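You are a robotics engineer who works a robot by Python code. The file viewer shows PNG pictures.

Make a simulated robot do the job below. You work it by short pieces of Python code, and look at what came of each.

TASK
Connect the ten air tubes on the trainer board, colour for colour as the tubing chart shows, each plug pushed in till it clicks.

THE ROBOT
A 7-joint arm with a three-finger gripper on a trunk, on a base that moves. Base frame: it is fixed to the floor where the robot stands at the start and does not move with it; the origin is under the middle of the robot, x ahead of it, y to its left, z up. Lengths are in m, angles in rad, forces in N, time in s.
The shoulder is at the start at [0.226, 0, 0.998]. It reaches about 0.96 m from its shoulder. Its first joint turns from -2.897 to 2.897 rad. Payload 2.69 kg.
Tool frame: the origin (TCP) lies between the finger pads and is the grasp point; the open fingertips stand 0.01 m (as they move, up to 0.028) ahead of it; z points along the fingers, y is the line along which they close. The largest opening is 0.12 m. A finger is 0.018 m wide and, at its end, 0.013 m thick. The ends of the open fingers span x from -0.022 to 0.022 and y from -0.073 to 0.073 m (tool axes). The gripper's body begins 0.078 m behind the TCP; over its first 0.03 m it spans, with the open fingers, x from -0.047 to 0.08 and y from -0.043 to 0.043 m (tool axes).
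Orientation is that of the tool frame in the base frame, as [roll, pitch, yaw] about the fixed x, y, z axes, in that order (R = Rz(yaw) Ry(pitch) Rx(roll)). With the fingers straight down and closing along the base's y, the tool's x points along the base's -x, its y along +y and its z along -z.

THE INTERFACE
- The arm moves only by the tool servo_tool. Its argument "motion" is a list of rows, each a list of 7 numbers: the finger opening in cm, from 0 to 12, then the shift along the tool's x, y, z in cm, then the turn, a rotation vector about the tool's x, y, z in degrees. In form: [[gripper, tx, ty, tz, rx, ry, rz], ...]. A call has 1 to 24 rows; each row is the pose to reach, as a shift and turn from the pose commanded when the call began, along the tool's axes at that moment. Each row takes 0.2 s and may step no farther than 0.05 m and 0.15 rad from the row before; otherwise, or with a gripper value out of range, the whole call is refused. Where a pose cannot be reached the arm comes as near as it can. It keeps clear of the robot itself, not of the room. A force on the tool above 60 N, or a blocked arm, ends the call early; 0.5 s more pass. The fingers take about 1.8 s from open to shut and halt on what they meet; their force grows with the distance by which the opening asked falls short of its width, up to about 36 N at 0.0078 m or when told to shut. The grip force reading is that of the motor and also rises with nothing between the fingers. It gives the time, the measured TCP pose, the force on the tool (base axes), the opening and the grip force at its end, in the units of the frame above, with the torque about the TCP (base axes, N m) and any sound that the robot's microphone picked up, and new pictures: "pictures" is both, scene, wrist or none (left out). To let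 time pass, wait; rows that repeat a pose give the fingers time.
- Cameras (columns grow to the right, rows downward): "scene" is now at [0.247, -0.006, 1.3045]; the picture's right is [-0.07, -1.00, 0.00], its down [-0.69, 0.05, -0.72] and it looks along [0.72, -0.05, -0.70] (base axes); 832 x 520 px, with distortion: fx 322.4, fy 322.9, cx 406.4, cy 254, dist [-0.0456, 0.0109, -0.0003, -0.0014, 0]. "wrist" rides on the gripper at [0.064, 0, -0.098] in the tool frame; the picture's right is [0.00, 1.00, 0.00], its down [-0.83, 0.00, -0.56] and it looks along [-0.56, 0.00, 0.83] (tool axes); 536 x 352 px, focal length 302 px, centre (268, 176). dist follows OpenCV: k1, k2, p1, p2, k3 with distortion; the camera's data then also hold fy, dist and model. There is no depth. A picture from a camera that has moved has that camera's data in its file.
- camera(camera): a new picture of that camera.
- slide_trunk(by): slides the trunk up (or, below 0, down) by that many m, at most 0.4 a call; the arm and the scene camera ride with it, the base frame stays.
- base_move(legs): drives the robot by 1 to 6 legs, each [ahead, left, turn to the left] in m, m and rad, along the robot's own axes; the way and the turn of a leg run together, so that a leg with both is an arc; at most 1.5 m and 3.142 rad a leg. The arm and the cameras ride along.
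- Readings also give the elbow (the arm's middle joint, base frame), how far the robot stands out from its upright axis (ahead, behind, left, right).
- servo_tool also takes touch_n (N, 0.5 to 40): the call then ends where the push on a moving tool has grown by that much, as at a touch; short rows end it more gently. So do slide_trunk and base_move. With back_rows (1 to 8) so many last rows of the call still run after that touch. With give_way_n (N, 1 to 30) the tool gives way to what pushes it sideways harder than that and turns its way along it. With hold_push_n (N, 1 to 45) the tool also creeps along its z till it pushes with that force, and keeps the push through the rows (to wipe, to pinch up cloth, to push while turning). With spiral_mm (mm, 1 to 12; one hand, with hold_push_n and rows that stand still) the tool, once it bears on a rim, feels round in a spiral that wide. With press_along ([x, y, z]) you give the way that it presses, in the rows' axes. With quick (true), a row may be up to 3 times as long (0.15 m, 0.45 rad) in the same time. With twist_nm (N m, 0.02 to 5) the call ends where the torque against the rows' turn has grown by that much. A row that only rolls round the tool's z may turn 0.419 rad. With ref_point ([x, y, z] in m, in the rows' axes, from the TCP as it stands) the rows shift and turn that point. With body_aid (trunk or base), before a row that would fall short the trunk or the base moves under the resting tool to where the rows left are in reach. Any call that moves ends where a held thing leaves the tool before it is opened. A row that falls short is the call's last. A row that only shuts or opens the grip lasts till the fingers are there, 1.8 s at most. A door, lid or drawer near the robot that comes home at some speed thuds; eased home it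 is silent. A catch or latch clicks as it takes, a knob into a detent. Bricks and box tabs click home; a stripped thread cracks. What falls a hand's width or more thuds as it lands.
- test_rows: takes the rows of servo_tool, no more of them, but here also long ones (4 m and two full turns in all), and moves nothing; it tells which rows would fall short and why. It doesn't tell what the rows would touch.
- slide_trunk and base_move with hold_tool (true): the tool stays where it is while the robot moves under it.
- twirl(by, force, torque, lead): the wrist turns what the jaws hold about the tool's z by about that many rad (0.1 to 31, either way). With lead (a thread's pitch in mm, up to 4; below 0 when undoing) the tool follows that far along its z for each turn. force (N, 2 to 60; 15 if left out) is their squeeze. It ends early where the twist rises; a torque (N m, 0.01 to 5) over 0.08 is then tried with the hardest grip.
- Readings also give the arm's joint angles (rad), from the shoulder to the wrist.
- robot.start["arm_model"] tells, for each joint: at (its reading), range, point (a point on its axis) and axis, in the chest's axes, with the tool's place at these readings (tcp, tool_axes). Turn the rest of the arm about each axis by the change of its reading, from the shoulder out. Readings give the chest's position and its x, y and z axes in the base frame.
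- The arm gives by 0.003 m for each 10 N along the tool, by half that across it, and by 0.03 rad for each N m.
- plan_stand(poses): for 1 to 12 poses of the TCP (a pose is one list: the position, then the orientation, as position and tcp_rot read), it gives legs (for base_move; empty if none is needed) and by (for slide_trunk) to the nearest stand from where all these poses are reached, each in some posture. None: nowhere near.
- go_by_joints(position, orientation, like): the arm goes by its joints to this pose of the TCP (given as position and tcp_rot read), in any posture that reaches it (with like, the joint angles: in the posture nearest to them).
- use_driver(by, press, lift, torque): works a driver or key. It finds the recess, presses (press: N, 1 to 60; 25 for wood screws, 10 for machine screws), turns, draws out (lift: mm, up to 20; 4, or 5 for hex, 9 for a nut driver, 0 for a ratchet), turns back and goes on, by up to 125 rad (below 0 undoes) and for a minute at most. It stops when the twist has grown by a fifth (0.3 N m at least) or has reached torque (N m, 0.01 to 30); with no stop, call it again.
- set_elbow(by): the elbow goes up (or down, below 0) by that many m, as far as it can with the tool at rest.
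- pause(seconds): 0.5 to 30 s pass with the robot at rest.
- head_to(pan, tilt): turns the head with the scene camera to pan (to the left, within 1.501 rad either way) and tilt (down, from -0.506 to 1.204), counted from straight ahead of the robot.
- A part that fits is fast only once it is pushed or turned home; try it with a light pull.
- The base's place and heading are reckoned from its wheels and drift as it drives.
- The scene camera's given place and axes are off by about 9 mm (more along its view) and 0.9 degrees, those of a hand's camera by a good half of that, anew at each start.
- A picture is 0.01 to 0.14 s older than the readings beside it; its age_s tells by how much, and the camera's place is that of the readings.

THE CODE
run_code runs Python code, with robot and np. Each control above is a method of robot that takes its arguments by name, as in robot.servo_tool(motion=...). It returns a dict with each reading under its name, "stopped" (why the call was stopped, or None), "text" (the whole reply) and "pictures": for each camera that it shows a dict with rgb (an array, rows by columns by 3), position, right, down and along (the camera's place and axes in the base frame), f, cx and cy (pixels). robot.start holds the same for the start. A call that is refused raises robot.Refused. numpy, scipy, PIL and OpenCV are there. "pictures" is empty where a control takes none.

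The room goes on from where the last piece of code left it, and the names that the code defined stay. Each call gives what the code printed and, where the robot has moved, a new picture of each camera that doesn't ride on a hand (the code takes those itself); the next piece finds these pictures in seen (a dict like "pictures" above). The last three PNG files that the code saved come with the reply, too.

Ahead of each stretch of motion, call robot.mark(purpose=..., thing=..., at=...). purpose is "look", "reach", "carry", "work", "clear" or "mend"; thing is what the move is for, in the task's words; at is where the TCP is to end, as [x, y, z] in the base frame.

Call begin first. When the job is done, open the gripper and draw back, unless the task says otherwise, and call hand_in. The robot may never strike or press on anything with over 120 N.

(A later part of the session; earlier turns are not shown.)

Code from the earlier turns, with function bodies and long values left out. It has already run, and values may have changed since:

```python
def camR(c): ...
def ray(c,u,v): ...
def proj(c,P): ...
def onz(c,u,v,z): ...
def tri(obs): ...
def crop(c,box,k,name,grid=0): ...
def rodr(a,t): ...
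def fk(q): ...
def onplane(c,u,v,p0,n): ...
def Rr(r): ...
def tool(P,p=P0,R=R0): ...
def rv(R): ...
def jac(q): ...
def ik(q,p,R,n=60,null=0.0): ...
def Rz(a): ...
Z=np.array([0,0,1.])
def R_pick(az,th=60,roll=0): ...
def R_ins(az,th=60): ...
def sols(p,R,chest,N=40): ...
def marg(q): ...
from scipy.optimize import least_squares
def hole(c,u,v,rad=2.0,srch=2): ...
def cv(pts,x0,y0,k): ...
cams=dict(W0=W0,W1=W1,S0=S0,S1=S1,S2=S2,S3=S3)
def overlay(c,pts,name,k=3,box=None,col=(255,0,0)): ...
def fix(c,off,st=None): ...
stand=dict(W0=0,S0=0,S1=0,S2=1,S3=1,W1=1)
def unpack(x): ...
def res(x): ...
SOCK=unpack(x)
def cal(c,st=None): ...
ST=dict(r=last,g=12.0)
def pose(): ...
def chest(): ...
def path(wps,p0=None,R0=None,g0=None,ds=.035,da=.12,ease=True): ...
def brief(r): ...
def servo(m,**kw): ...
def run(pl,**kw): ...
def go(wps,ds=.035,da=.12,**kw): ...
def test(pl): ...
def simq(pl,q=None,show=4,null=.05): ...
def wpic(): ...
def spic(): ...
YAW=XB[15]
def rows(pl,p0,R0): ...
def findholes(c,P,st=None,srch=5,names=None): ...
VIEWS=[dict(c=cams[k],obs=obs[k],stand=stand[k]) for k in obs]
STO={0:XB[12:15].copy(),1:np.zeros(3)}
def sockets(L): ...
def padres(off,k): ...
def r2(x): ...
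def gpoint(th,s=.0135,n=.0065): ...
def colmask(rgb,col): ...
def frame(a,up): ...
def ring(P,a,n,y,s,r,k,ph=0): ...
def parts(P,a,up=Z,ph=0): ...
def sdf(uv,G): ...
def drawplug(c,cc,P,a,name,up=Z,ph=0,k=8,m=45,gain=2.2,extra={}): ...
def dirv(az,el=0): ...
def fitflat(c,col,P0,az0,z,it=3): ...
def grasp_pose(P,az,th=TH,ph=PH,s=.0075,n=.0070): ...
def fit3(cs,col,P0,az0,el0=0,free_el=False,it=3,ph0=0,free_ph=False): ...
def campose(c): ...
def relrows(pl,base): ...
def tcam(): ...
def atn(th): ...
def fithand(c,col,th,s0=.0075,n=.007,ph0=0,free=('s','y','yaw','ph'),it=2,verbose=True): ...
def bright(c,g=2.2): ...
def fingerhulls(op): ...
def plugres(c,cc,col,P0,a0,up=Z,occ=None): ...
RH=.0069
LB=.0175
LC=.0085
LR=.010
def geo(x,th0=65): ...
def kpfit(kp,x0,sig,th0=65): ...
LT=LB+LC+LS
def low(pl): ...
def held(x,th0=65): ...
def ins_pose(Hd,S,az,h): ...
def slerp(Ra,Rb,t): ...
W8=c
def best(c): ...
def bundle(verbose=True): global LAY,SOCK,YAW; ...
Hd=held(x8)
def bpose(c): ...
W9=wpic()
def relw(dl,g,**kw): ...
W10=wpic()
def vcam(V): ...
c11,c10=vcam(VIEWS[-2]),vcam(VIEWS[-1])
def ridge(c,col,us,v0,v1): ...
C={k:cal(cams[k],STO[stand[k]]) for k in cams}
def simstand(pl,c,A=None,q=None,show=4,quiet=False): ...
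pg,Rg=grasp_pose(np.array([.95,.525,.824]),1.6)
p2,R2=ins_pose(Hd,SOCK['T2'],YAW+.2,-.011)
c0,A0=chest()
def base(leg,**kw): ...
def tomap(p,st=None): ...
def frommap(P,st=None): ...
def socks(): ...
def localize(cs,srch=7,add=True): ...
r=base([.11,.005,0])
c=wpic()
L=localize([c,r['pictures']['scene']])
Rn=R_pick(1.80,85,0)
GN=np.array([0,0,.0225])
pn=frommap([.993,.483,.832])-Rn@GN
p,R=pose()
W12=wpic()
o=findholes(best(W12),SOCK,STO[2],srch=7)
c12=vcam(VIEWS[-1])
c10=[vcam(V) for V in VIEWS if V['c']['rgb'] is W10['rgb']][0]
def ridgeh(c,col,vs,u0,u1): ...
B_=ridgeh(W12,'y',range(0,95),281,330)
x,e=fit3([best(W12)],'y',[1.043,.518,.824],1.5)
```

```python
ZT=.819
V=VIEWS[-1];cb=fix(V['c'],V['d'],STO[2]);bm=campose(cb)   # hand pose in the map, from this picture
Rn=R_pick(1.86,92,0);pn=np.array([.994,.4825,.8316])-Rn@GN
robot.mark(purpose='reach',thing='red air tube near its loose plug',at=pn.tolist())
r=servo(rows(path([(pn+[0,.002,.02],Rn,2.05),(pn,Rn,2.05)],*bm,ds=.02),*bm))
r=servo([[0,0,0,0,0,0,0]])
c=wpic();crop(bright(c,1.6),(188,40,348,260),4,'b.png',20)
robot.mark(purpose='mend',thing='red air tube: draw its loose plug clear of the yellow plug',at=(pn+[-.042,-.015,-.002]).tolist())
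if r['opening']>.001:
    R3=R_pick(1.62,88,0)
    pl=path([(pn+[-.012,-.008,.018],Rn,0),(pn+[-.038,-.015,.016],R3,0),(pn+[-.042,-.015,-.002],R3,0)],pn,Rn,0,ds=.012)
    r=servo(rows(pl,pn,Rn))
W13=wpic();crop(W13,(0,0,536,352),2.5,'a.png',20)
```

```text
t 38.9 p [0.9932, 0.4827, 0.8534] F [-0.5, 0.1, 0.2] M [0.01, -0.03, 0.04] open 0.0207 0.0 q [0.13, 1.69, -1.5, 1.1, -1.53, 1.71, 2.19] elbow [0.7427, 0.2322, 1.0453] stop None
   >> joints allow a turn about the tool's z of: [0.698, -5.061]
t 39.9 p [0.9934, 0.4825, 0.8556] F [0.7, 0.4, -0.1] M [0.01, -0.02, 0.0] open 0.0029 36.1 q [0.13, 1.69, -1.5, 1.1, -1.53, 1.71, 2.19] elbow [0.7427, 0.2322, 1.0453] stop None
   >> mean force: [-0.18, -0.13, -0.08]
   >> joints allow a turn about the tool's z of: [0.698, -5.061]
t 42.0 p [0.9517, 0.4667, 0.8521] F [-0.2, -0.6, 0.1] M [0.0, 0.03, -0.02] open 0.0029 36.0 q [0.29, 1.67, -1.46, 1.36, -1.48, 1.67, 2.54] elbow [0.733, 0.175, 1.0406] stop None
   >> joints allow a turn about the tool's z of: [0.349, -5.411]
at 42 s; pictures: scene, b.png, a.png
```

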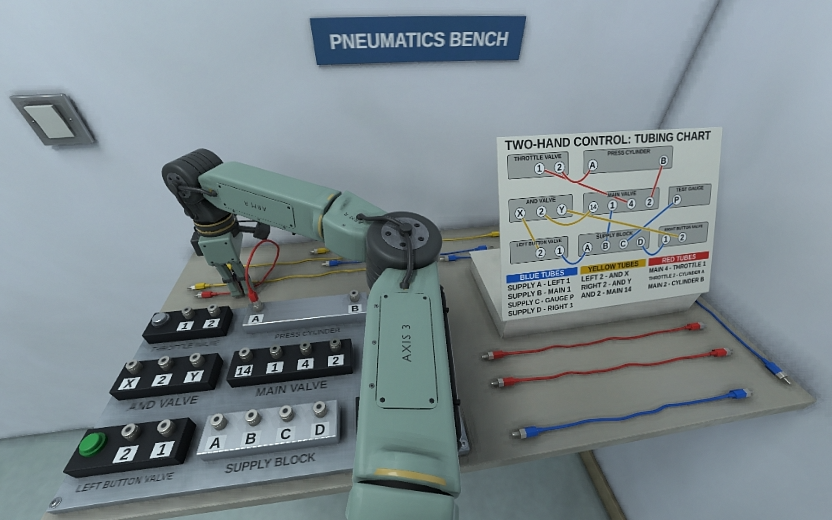

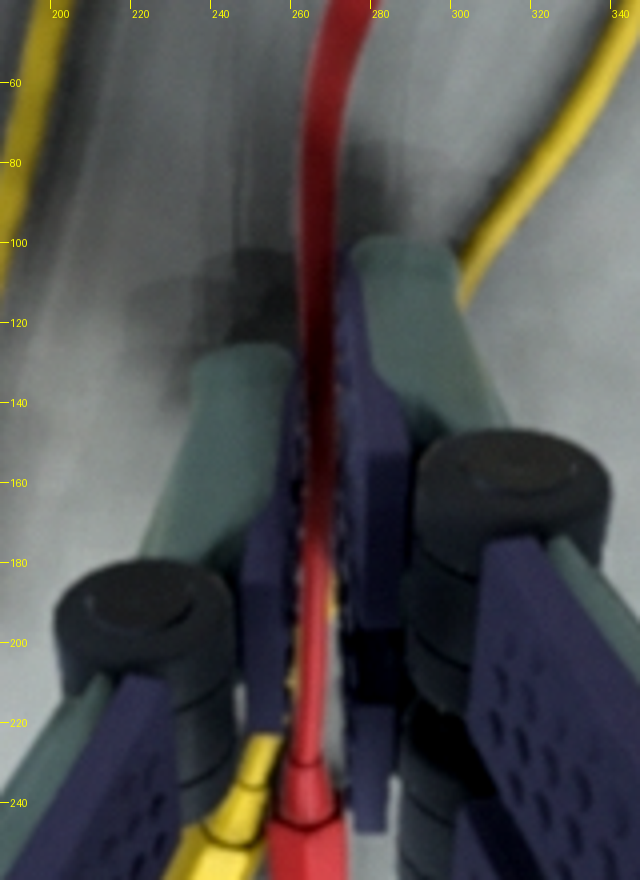

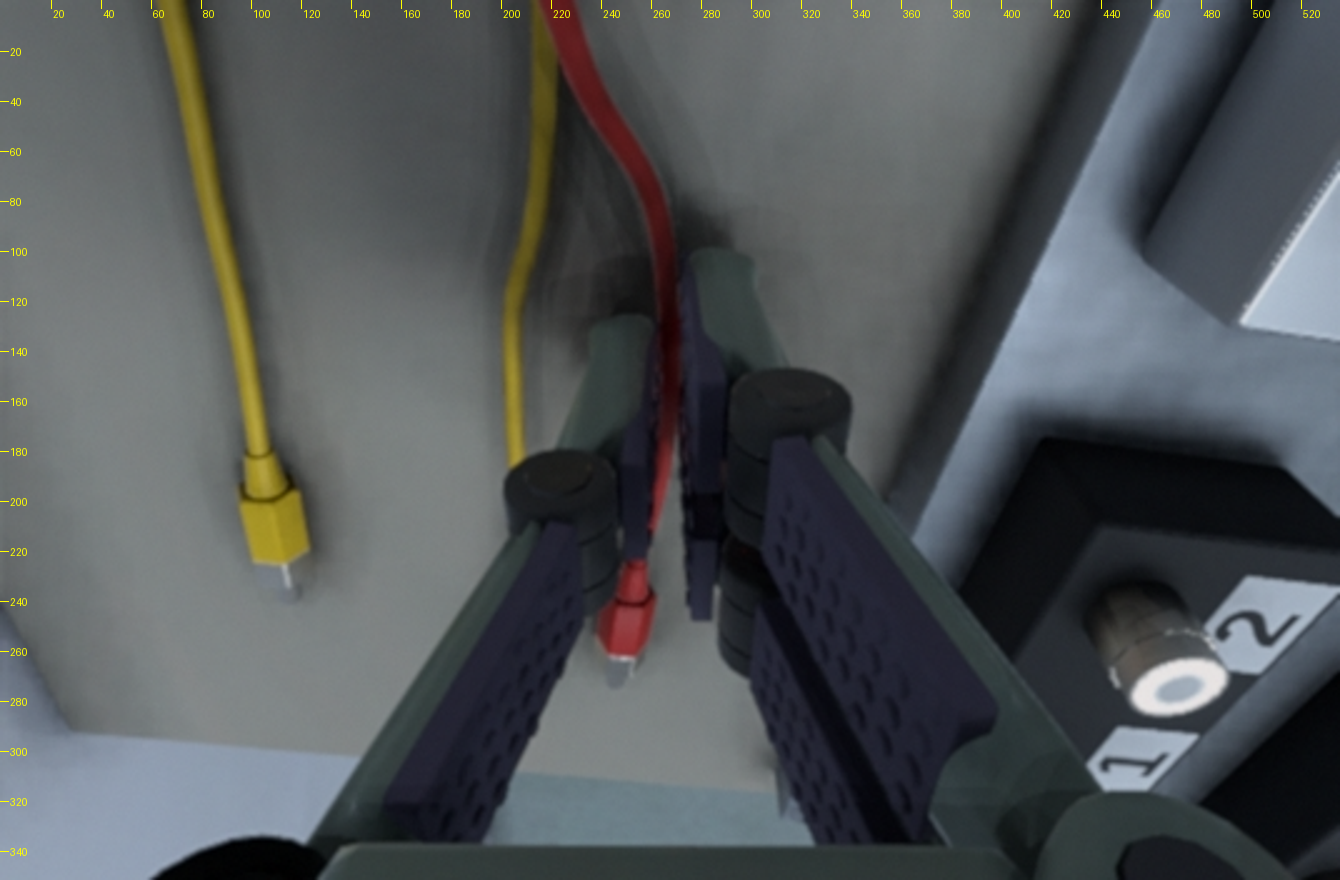

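```python
ZP=.825
cb=best(W13);P0=onz(cal(cb),252,236,ZP);P,az,e=fitflat(cb,'r',P0,1.45,ZP);print(P,az,e)
pg,Rg=grasp_pose(P,az,s=.0085,n=.0065)
robot.mark(purpose='reach',thing='red air tube, loose plug',at=pg.tolist())
r=servo([[2.05,0,0,0,0,0,0]])
p,R=pose()
go([(p+[0,.012,.016],slerp(R,Rg,.25),2.05),(pg+[0,0,.018],Rg,2.05)],ds=.02,da=.1)
W14=wpic();cb=best(W14);crop(W14,(0,0,536,352),2.5,'a.png',20)
P,az,e=fitflat(cb,'r',P,az,ZP,it=4);print(P,az,e);drawplug(cb,cal(cb),P,dirv(az),'b.png',m=55)
```

```text
[0.9569 0.5349 0.825 ] 1.4672683392833088 0.15875015118531402
t 42.7 p [0.9517, 0.4667, 0.852] F [-0.4, -0.2, 0.4] M [0.0, -0.03, -0.01] open 0.0201 0.1 q [0.29, 1.67, -1.46, 1.36, -1.48, 1.67, 2.54] elbow [0.733, 0.175, 1.0406] stop None
   >> mean force: [0.0, -0.26, 0.06]
   >> joints allow a turn about the tool's z of: [0.349, -5.411]
t 44.7 p [0.9631, 0.5359, 0.8718] F [-0.5, 0.5, -0.6] M [0.0, 0.01, 0.01] open 0.0201 0.0 q [0.25, 1.54, -1.29, 1.21, -1.32, 1.54, 2.64] elbow [0.7408, 0.1862, 0.9972] stop None
   >> joints allow a turn about the tool's z of: [0.349, -5.585]
[0.955  0.5662 0.825 ] 2.2833323011706184 0.06540332022570536
at 45 s; pictures: scene, a.png, b.png
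```

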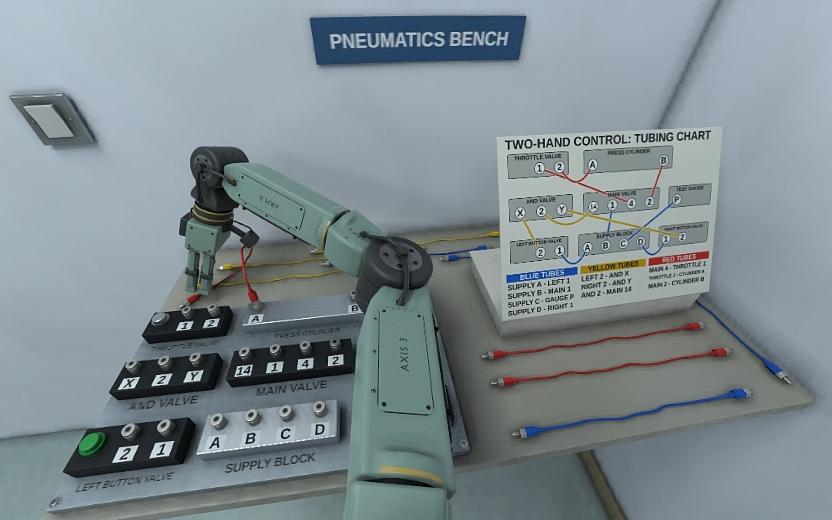

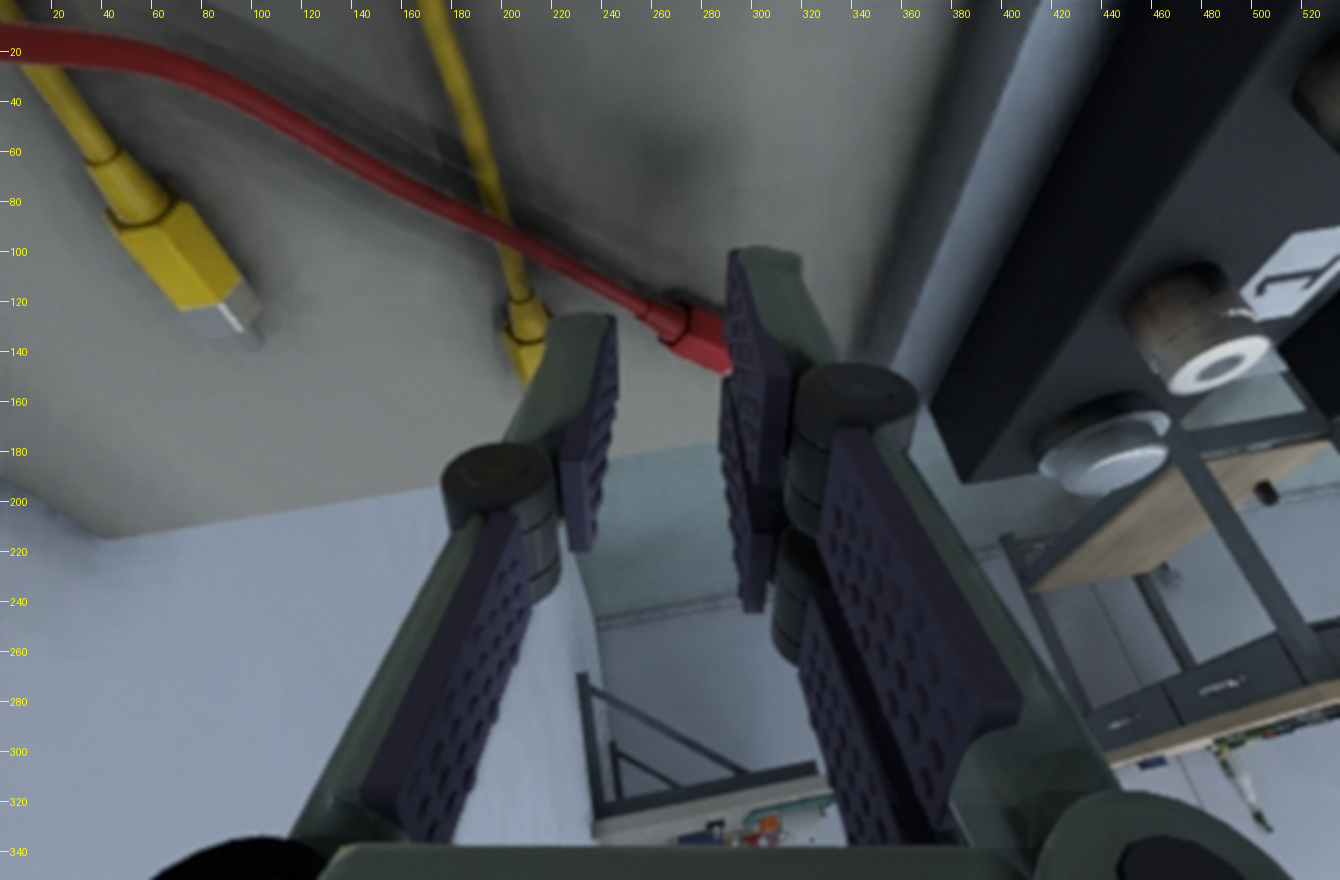

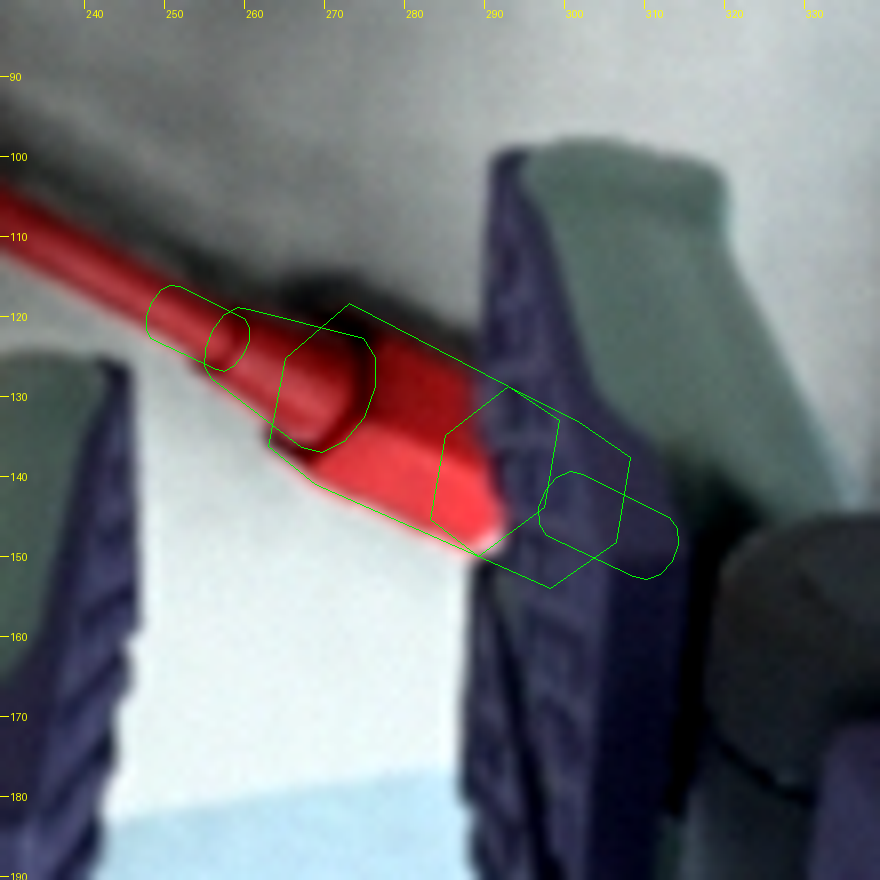

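```python
pg,Rg=grasp_pose(P,2.14,th=68,ph=6,s=.0085,n=.0066)
robot.mark(purpose='reach',thing='red air tube, loose plug',at=pg.tolist())
pl=path([(pg+[0,0,.018],Rg,2.3)],ds=.02,da=.1);simstand(pl,chest()[0],show=3)
run(pl)
W15=wpic();cb=best(W15);crop(W15,(0,0,536,352),2.5,'a.png',20)
P,az,e=fitflat(cb,'r',P,az,ZP,it=4);print(P,az,e);drawplug(cb,cal(cb),P,dirv(az),'b.png',m=55)
```

```text
2 [0.961 0.547 0.871] [ 0.17  1.57 -1.33  1.09 -1.27  1.6   2.39] m 0.4 e 0.0 elb [0.74 0.21 1.01] wr [1.   0.45 1.08]
5 [0.958 0.56  0.871] [ 0.07  1.61 -1.37  0.94 -1.24  1.68  2.09] m 0.32 e 0.0 elb [0.75 0.25 1.02] wr [1.02 0.48 1.09]
8 [0.957 0.569 0.87 ] [-0.01  1.64 -1.41  0.84 -1.22  1.74  1.87] m 0.27 e 0.0 elb [0.75 0.28 1.03] wr [1.02 0.51 1.09]
t 47.0 p [0.9554, 0.5664, 0.8703] F [0.6, 0.0, 0.3] M [0.0, 0.0, 0.02] open 0.0227 0.0 q [-0.01, 1.6, -1.32, 0.85, -1.31, 1.77, 1.89] elbow [0.7493, 0.2805, 1.019] stop None
   >> joints allow a turn about the tool's z of: [1.047, -4.887]
[0.9542 0.5652 0.825 ] 2.2871113642066563 0.07462780220345844
at 47 s; pictures: scene, a.png, b.png
```

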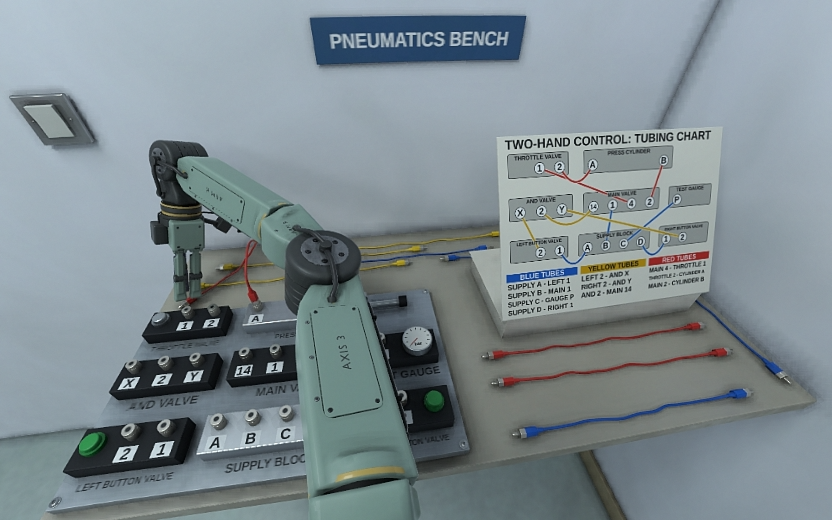

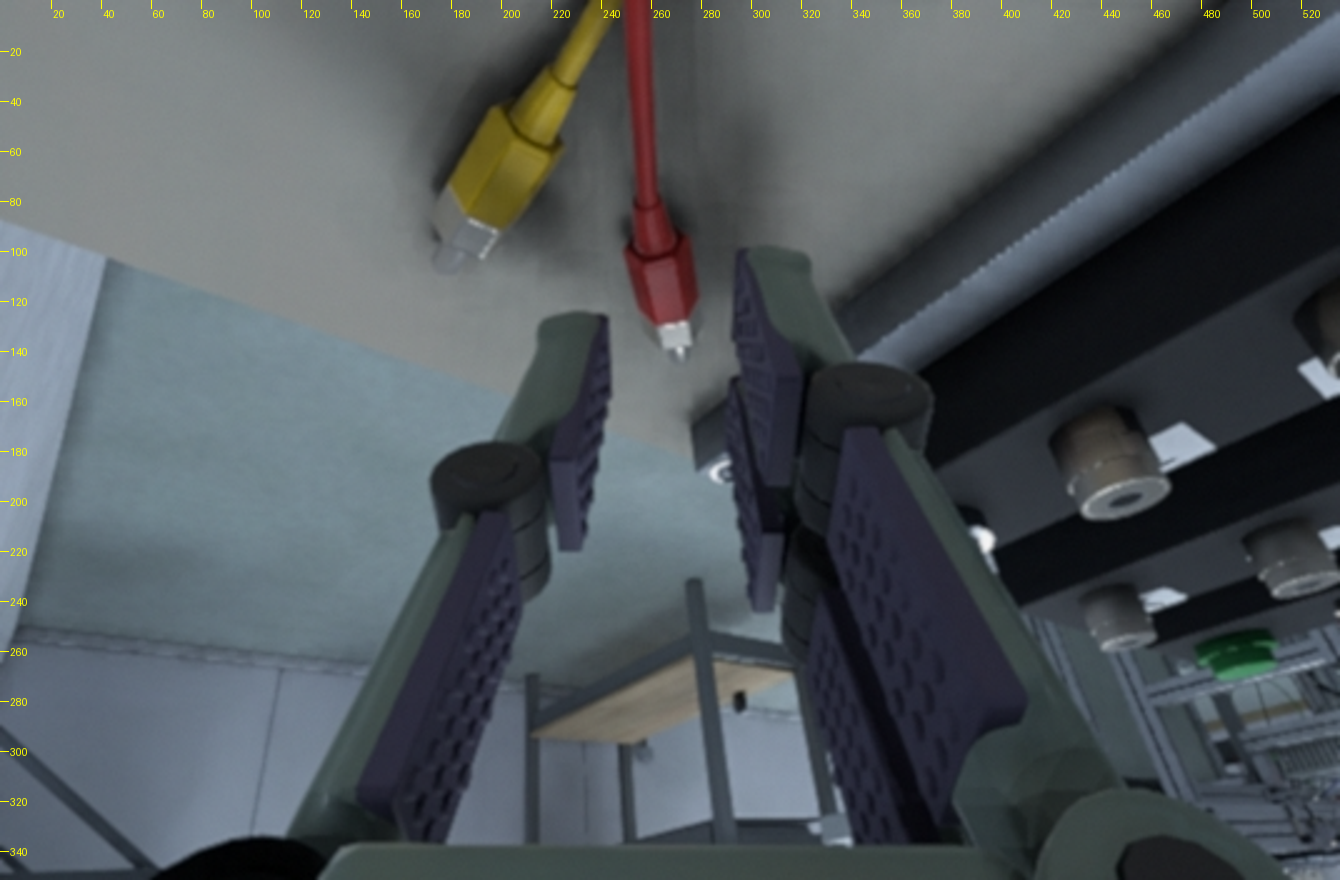

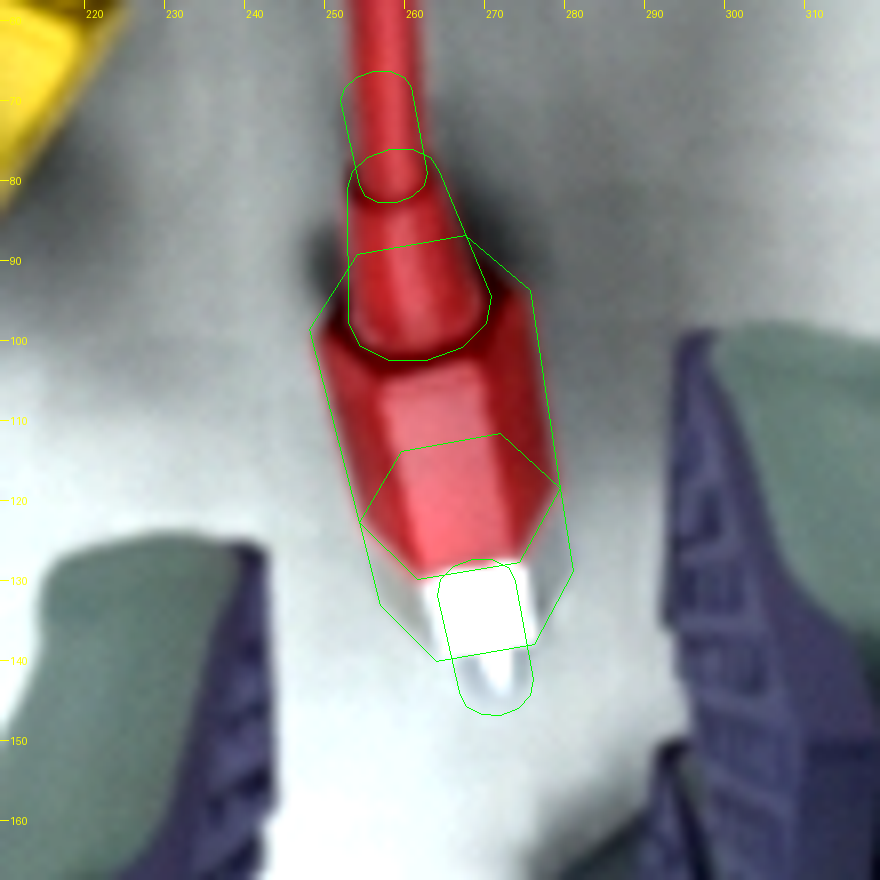

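```python
def descend(cb,pg,Rg,g,touch=2.5,hs=(.010,.005,.003,.002,.001,0,-.001,-.002,-.003,-.004,-.005,-.006)):
    return servo(rows([(pg+[0,0,h],Rg,g) for h in hs],*campose(cb)),touch_n=touch)
pg,Rg=grasp_pose(P+.005*dirv(az),2.17,th=68,ph=6,s=.0085+.005,n=.0066)
r=descend(cb,pg,Rg,2.3);print(pg)
W16=wpic();x,g=fithand(W16,'r',68,s0=.008,n=.0066,ph0=-.1)
crop(bright(W16),(218,80,318,180),8,'a.png',10)
```

```text
t 49.3 p [0.9568, 0.5677, 0.8536] F [-0.3, 0.5, -0.3] M [0.0, -0.02, 0.02] open 0.0227 0.1 q [-0.03, 1.58, -1.34, 0.83, -1.32, 1.77, 1.84] elbow [0.7467, 0.2819, 1.0094] stop stopped in row 8: the force on the tool changed by as much as was asked; the commanded pose now lies on the row's line, as far along as the tool got
   >> joints allow a turn about the tool's z of: [1.222, -4.712]
   >> stopped in row 8: the force on the tool changed by as much as was asked; the commanded pose now lies on the row's line, as far along as the tool got
[0.9554 0.5676 0.8525]
{'s': 8.219, 'y': -0.489, 'yaw': 6.545, 'ph': -23.79, 'n': 6.6, 'th': 68.005, 'e': 0.122}
at 49 s; pictures: scene, a.png
```

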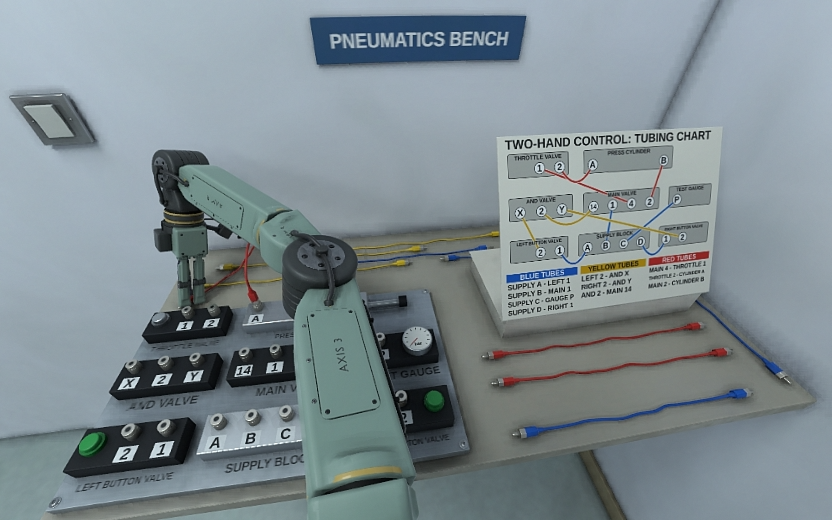

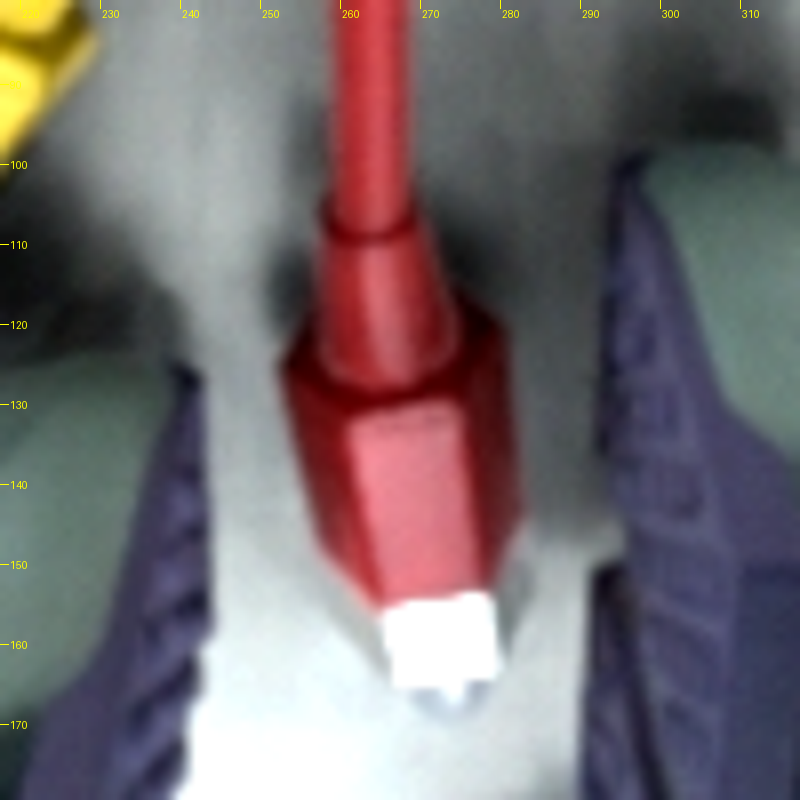

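```python
r=servo([[0,0,0,0,0,0,0]])
c=wpic();crop(bright(c,1.6),(218,80,318,180),8,'c.png',10)
def carry(wps,**kw):
    pl=path(wps,**kw);m,E,Qs=simstand(pl,chest()[0],quiet=True);print('rows',len(pl),'margin',round(m,2),'err',round(E,4),'low',min(low(pl[3:])))
    return pl,m,E
if .0115<r['opening']<.0142:
    Hd=held(dict(s=.0085,n=.0066,y=0,yaw=.04,ph=-.3,th=np.radians(68)),68)
    S=socks()['T2'];AZ=YAW+.2;p,R=pose();p1,R1=ins_pose(Hd,S,AZ,.03)
    robot.mark(purpose='carry',thing='red air tube plug to throttle valve 2',at=p1.tolist())
    pl,m,E=carry([(p+[-.005,0,.05],R,0),([.905,.555,.99],slerp(R,R1,.4),0),(p1+[0,.005,.04],slerp(R,R1,.92),0),(p1,R1,0)])
    if E<1e-3:
        run(pl);c=wpic();crop(c,(0,0,536,352),2.5,'a.png',20);crop(bright(c,1.5),(238,90,298,200),10,'b.png',10)
```

```text
t 50.2 p [0.9543, 0.5684, 0.8537] F [-1.1, -0.5, 1.8] M [0.0, 0.02, 0.03] open 0.0131 35.9 q [-0.02, 1.58, -1.34, 0.84, -1.32, 1.77, 1.85] elbow [0.7466, 0.2828, 1.012] stop None
   >> mean force: [-0.29, -0.21, 0.72]
   >> joints allow a turn about the tool's z of: [1.222, -4.712]
rows 20 margin 0.11 err 0.0 low 0.908
t 54.8 p [0.8397, 0.4913, 0.9415] F [0.5, 0.0, -0.8] M [-0.02, -0.02, 0.03] open 0.0131 35.8 q [0.47, 1.89, -1.58, 2.45, -2.52, 1.65, 1.93] elbow [0.6966, 0.1227, 1.1135] stop None
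   >> joints allow a turn about the tool's z of: [1.571, -5.061]
at 55 s; pictures: scene, c.png, a.png, b.png
```

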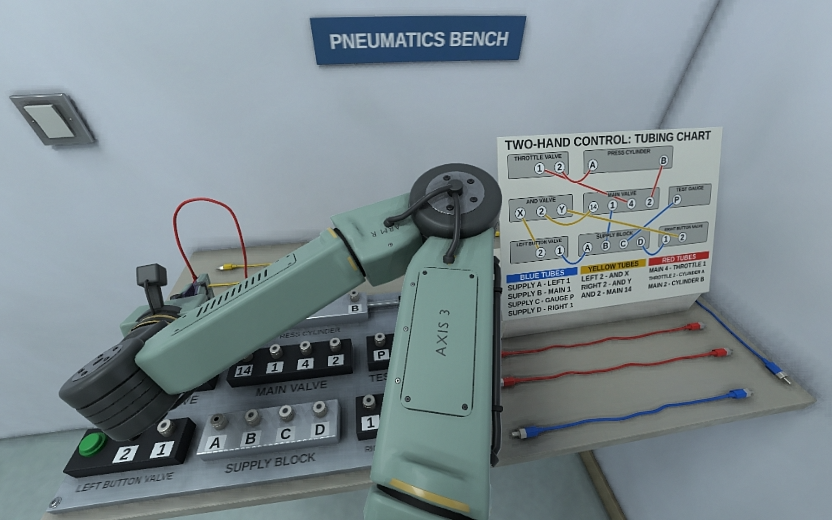

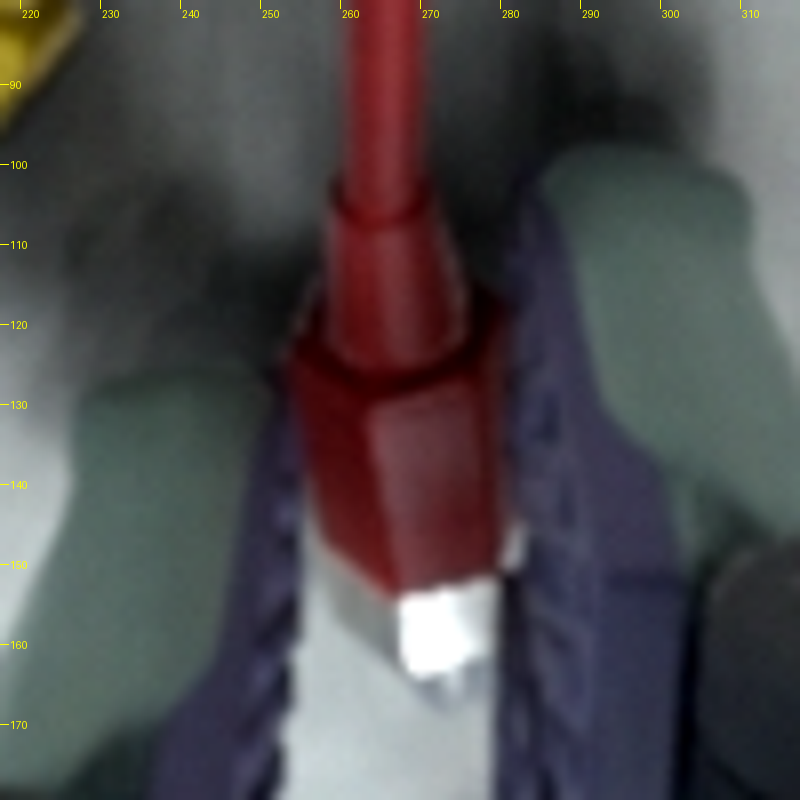

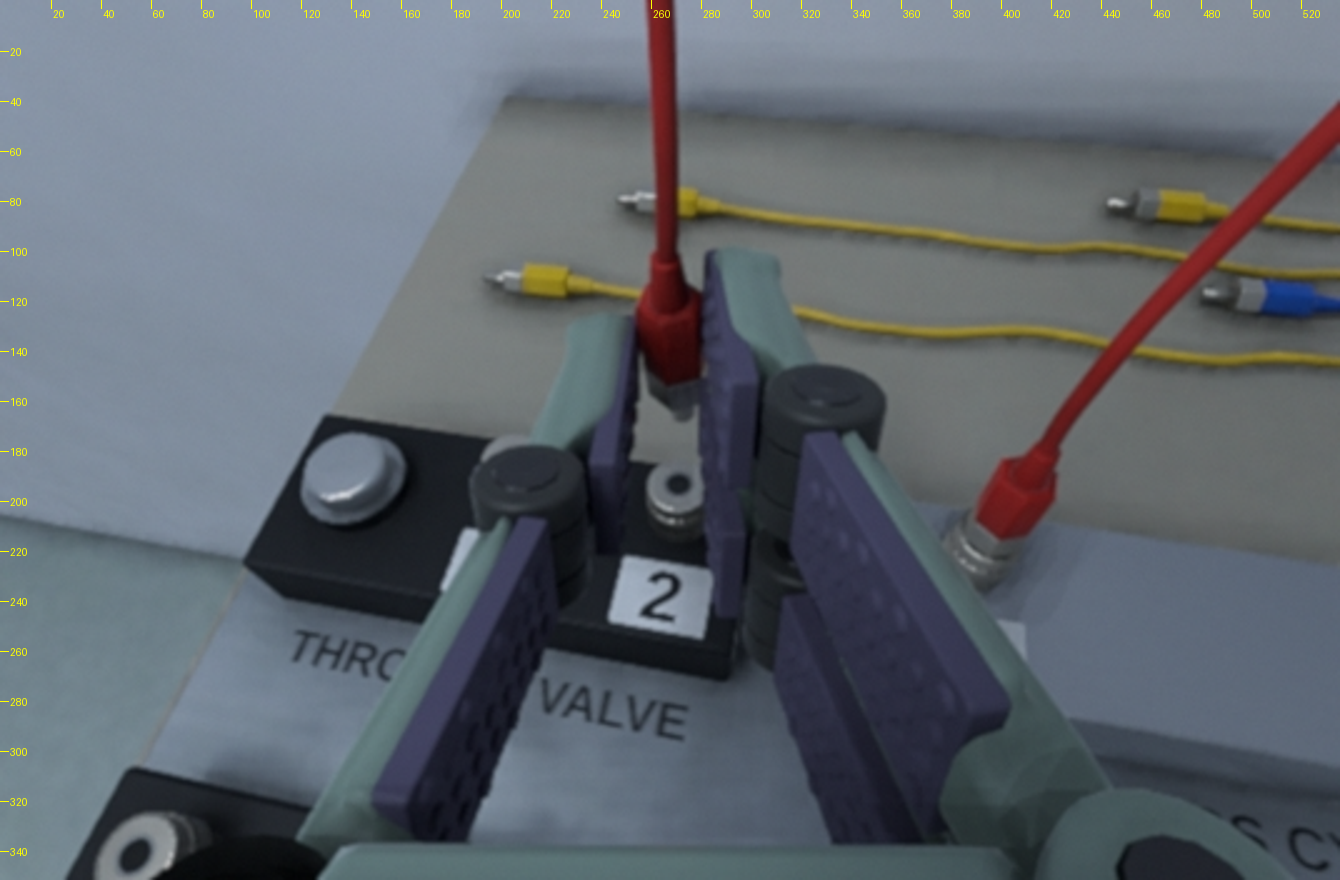

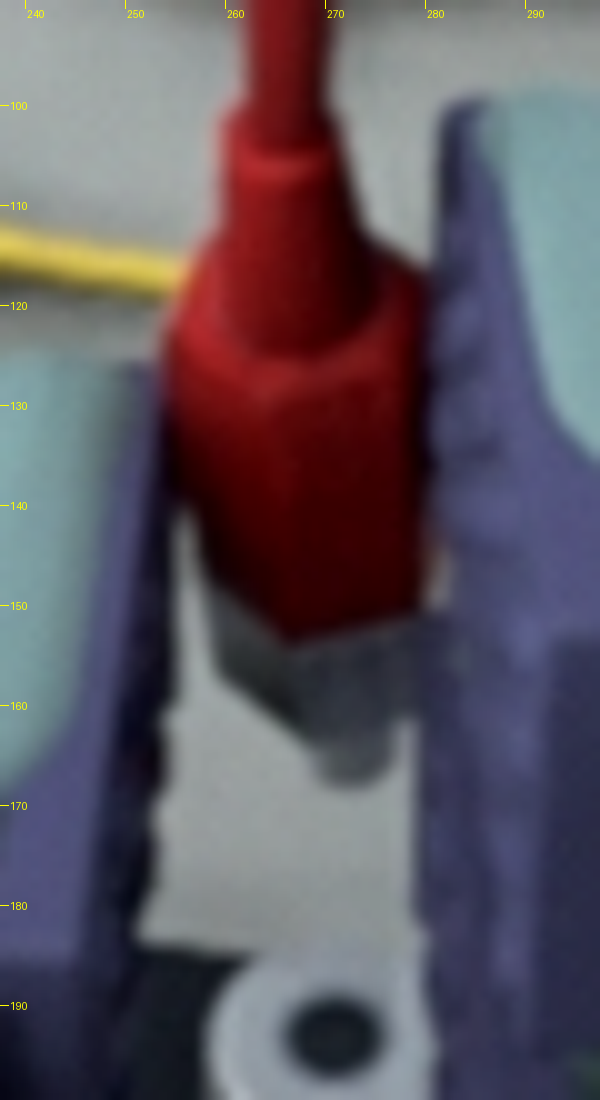

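```python
W17=c
def parts(P,a,up=Z,ph=0):
    a,n,y=frame(a,up);g=lambda s,r,k:ring(P,a,n,y,s,r,k,ph)
    return dict(body=np.vstack([g(0,RH-.0008,6),g(.0008,RH,6),g(LB,RH,6)]),collar=np.vstack([g(LB,RH,6),g(LB+LC,RH,6)]),spig=np.vstack([g(LB+LC,.0027,12),g(LT-.001,.0027,12),g(LT,.0018,12)]),rel=np.vstack([g(0,.0043,12),g(-LR,.0026,12)]),tube=np.vstack([g(-LR,.002,12),g(-LR-.006,.002,12)]))
RH=.0068
for w_,th,s0 in ((W8,65,.006),(W9,65,.006),(W17,68,.008)):
    x,g=fithand(w_,'r',th,s0=s0,n=.0064,ph0=-.35,it=3);print(proj(tcam(),g[0]+(LT-.0015)*g[1]))
    x2,g2=fithand(w_,'r',th,s0=s0,n=.0064,ph0=-.35,it=3,free=('s','y','yaw','ph','th'));print(proj(tcam(),g2[0]+(LT-.0015)*g2[1]))
drawplug(W17,tcam(),g[0],g[1],'a.png',up=g[2],ph=x['ph'],m=45,k=10,gain=1.6)
```

```text
{'s': 5.126, 'y': -0.292, 'yaw': 6.381, 'ph': -23.83, 'n': 6.4, 'th': 65.005, 'e': 0.119}
[[273.7821 160.1128]]
{'s': 5.818, 'y': -0.246, 'yaw': 5.908, 'ph': -21.353, 'n': 6.4, 'th': 61.926, 'e': 0.11}
[[273.2916 157.9541]]
{'s': 5.26, 'y': -0.173, 'yaw': 6.995, 'ph': -14.915, 'n': 6.4, 'th': 65.005, 'e': 0.142}
[[274.6779 160.2106]]
{'s': 6.789, 'y': -0.213, 'yaw': 5.868, 'ph': -18.018, 'n': 6.4, 'th': 59.157, 'e': 0.086}
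[[273.2569 156.295 ]]
{'s': 6.648, 'y': -0.085, 'yaw': 6.859, 'ph': -8.232, 'n': 6.4, 'th': 68.005, 'e': 0.149}
[[274.6696 164.5228]]
{'s': 8.194, 'y': -0.136, 'yaw': 5.468, 'ph': -12.137, 'n': 6.4, 'th': 61.12, 'e': 0.116}
[[272.9252 159.8727]]
at 55 s; pictures: a.png
```

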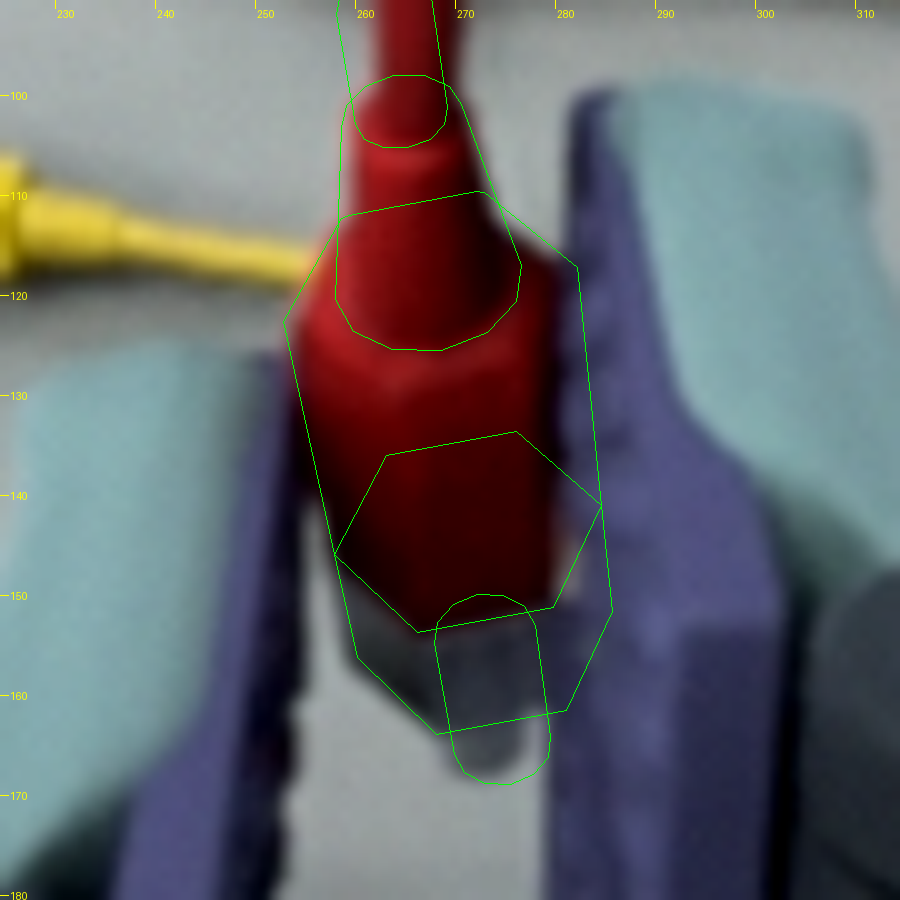

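```python
def fithand2(c,col,th,tipuv,s0=.007,n=.0064,name=None,thsig=.01):
    cc=tcam();x=dict(s=s0,y=0.,yaw=.07,ph=-.3,n=n,th=np.radians(th));free=('s','y','yaw','ph','th');sc=[.001,.001,.03,.2,.03]
    for i in range(3):
        P,a,nn=geo(x,th);rf=plugres(c,cc,col,P,a,nn)
        def F(v):
            y={**x,**dict(zip(free,v))};P,a,nn=geo(y,th)
            return np.r_[rf(P,a,y['ph'],.2)*.5,(proj(cc,P+(LT-.0015)*a)[0]-[tipuv[0],tipuv[1]-4.5])*2.5,(y['th']-np.radians(th))/thsig*.5]
        f=least_squares(F,[x[k] for k in free],x_scale=sc);x.update(zip(free,f.x))
    print({k:round(float(v*(1000 if k in 'syn' else 57.3)),2) for k,v in x.items()},'tipres',(f.fun[-3:-1]/2.5).round(1))
    g=geo(x,th)
    if name: drawplug(c,cc,g[0],g[1],name,up=g[2],ph=x['ph'],m=45,k=8,gain=1.6)
    return held(x,th)
def holeof(c,n,uv=None):
    cb=best(c);cc=cal(cb);S=socks()[n];pr=proj(cc,S)[0];dep=(S-cc['position'])@cc['along']
    h=hole(c,*(pr if uv is None else uv),.0034*302/dep,7 if uv is None else 1)
    Sx=onz(cc,*h,S[2]);print('hole',np.round(h,1),'map',pr.round(1),'d',(Sx-S).round(4));return Sx
def depth(Hd,Sx): p,R=pose();return p+R@Hd['tip']-Sx
def enter(c,Hd,Sx,AZ,what):
    b=bpose(c);h0=(b[0]+b[1]@Hd['tip']-Sx)[2];pe,R1=ins_pose(Hd,Sx,AZ,-.011)
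    robot.mark(purpose='work',thing=what,at=pe.tolist())
    if h0>.016:
        r=servo(rows(path([(ins_pose(Hd,Sx,AZ,.007)[0],R1,0)],*b,ds=.012),*b));b=(ins_pose(Hd,Sx,AZ,.007)[0],R1);hs=[.004]
    else: hs=[h0-.003,(h0+.001)/2,.004]
    pl=[(ins_pose(Hd,Sx,AZ,h)[0],R1,0) for h in hs+[.002]+list(np.arange(.0005,-.0151,-.0015))]
    r=servo(rows(pl,*b),touch_n=5);d=depth(Hd,Sx);print('tip',d);return d
def press(Hd,Sx,F=18,**kw):
    p,R=pose();r=servo([[0,0,0,0,0,0,0]]*5,hold_push_n=F,press_along=(R.T@-Z).tolist(),**kw);print('tip',depth(Hd,Sx));return r
def pull(Hd,Sx):
    u=.00047*(max(ST['r']['ft_force'][2],0)+5.5);r=relw([Z*u*.5,Z*u,Z*u,Z*u],0);print('tip',depth(Hd,Sx));return r
def plugin(c,Hd,Sx,AZ,what):
    d=enter(c,Hd,Sx,AZ,what)
    if d[2]>-.003: print('ON THE RIM');return False
    r=press(Hd,Sx)
    if 'snap' not in r['text'] and 'click' not in r['text']: print('NO SNAP');return False
    r=pull(Hd,Sx);return True
Hd=fithand2(W17,'r',68,(272.4,168.3),name='b.png');Sx=holeof(W17,'T2')
ok=plugin(W17,Hd,Sx,AZ,'red air tube plug into throttle valve 2')
c=wpic();crop(bright(c,1.5),(218,90,318,200),8,'a.png',10)
```

```text
{'s': 6.83, 'y': -0.24, 'yaw': 5.15, 'ph': -12.7, 'n': 6.4, 'th': 66.96} tipres [0.1 0.1]
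hole [270.9 193. ] map [269.7 195.8] d [ 0.0021 -0.0005  0.    ]
t 56.0 p [0.84, 0.4921, 0.9191] F [-0.7, 0.2, -0.8] M [-0.01, 0.0, 0.01] open 0.0131 35.9 q [0.47, 1.85, -1.64, 2.46, -2.58, 1.63, 1.97] elbow [0.7026, 0.1212, 1.0972] stop None
   >> joints allow a turn about the tool's z of: [1.396, -5.236]
t 58.4 p [0.8401, 0.4927, 0.9063] F [-0.1, -0.2, 0.6] M [0.01, -0.02, -0.02] open 0.0129 36.1 q [0.46, 1.83, -1.68, 2.46, -2.62, 1.64, 1.99] elbow [0.7069, 0.1202, 1.0898] stop stopped in row 9: the force on the tool changed by as much as was asked; the commanded pose now lies on the row's line, as far along as the tool got
   >> joints allow a turn about the tool's z of: [1.396, -5.236]
   >> stopped in row 9: the force on the tool changed by as much as was asked; the commanded pose now lies on the row's line, as far along as the tool got
tip [ 0.0006  0.0009 -0.0054]
t 59.6 p [0.8384, 0.4923, 0.9001] F [-0.2, -1.5, 14.6] M [-0.04, -0.35, -0.08] open 0.0129 35.8 q [0.45, 1.82, -1.7, 2.46, -2.66, 1.65, 2.0] elbow [0.7082, 0.1223, 1.0839] stop None
   >> mean force: [-0.53, -1.56, 9.02]
   >> joints allow a turn about the tool's z of: [1.396, -5.236]
   >> heard: snap
tip [-0.0007  0.0005 -0.0113]
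t 60.5 p [0.8399, 0.4919, 0.9017] F [-1.1, -2.8, -4.4] M [-0.09, 0.14, -0.05] open 0.0129 35.6 q [0.46, 1.82, -1.68, 2.45, -2.62, 1.64, 1.98] elbow [0.7062, 0.1184, 1.0848] stop None
   >> mean force: [-0.18, -2.27, -3.64]
   >> joints allow a turn about the tool's z of: [1.396, -5.236]
tip [-0.0001 -0.0002 -0.0104]
at 61 s; pictures: scene, b.png, a.png
```

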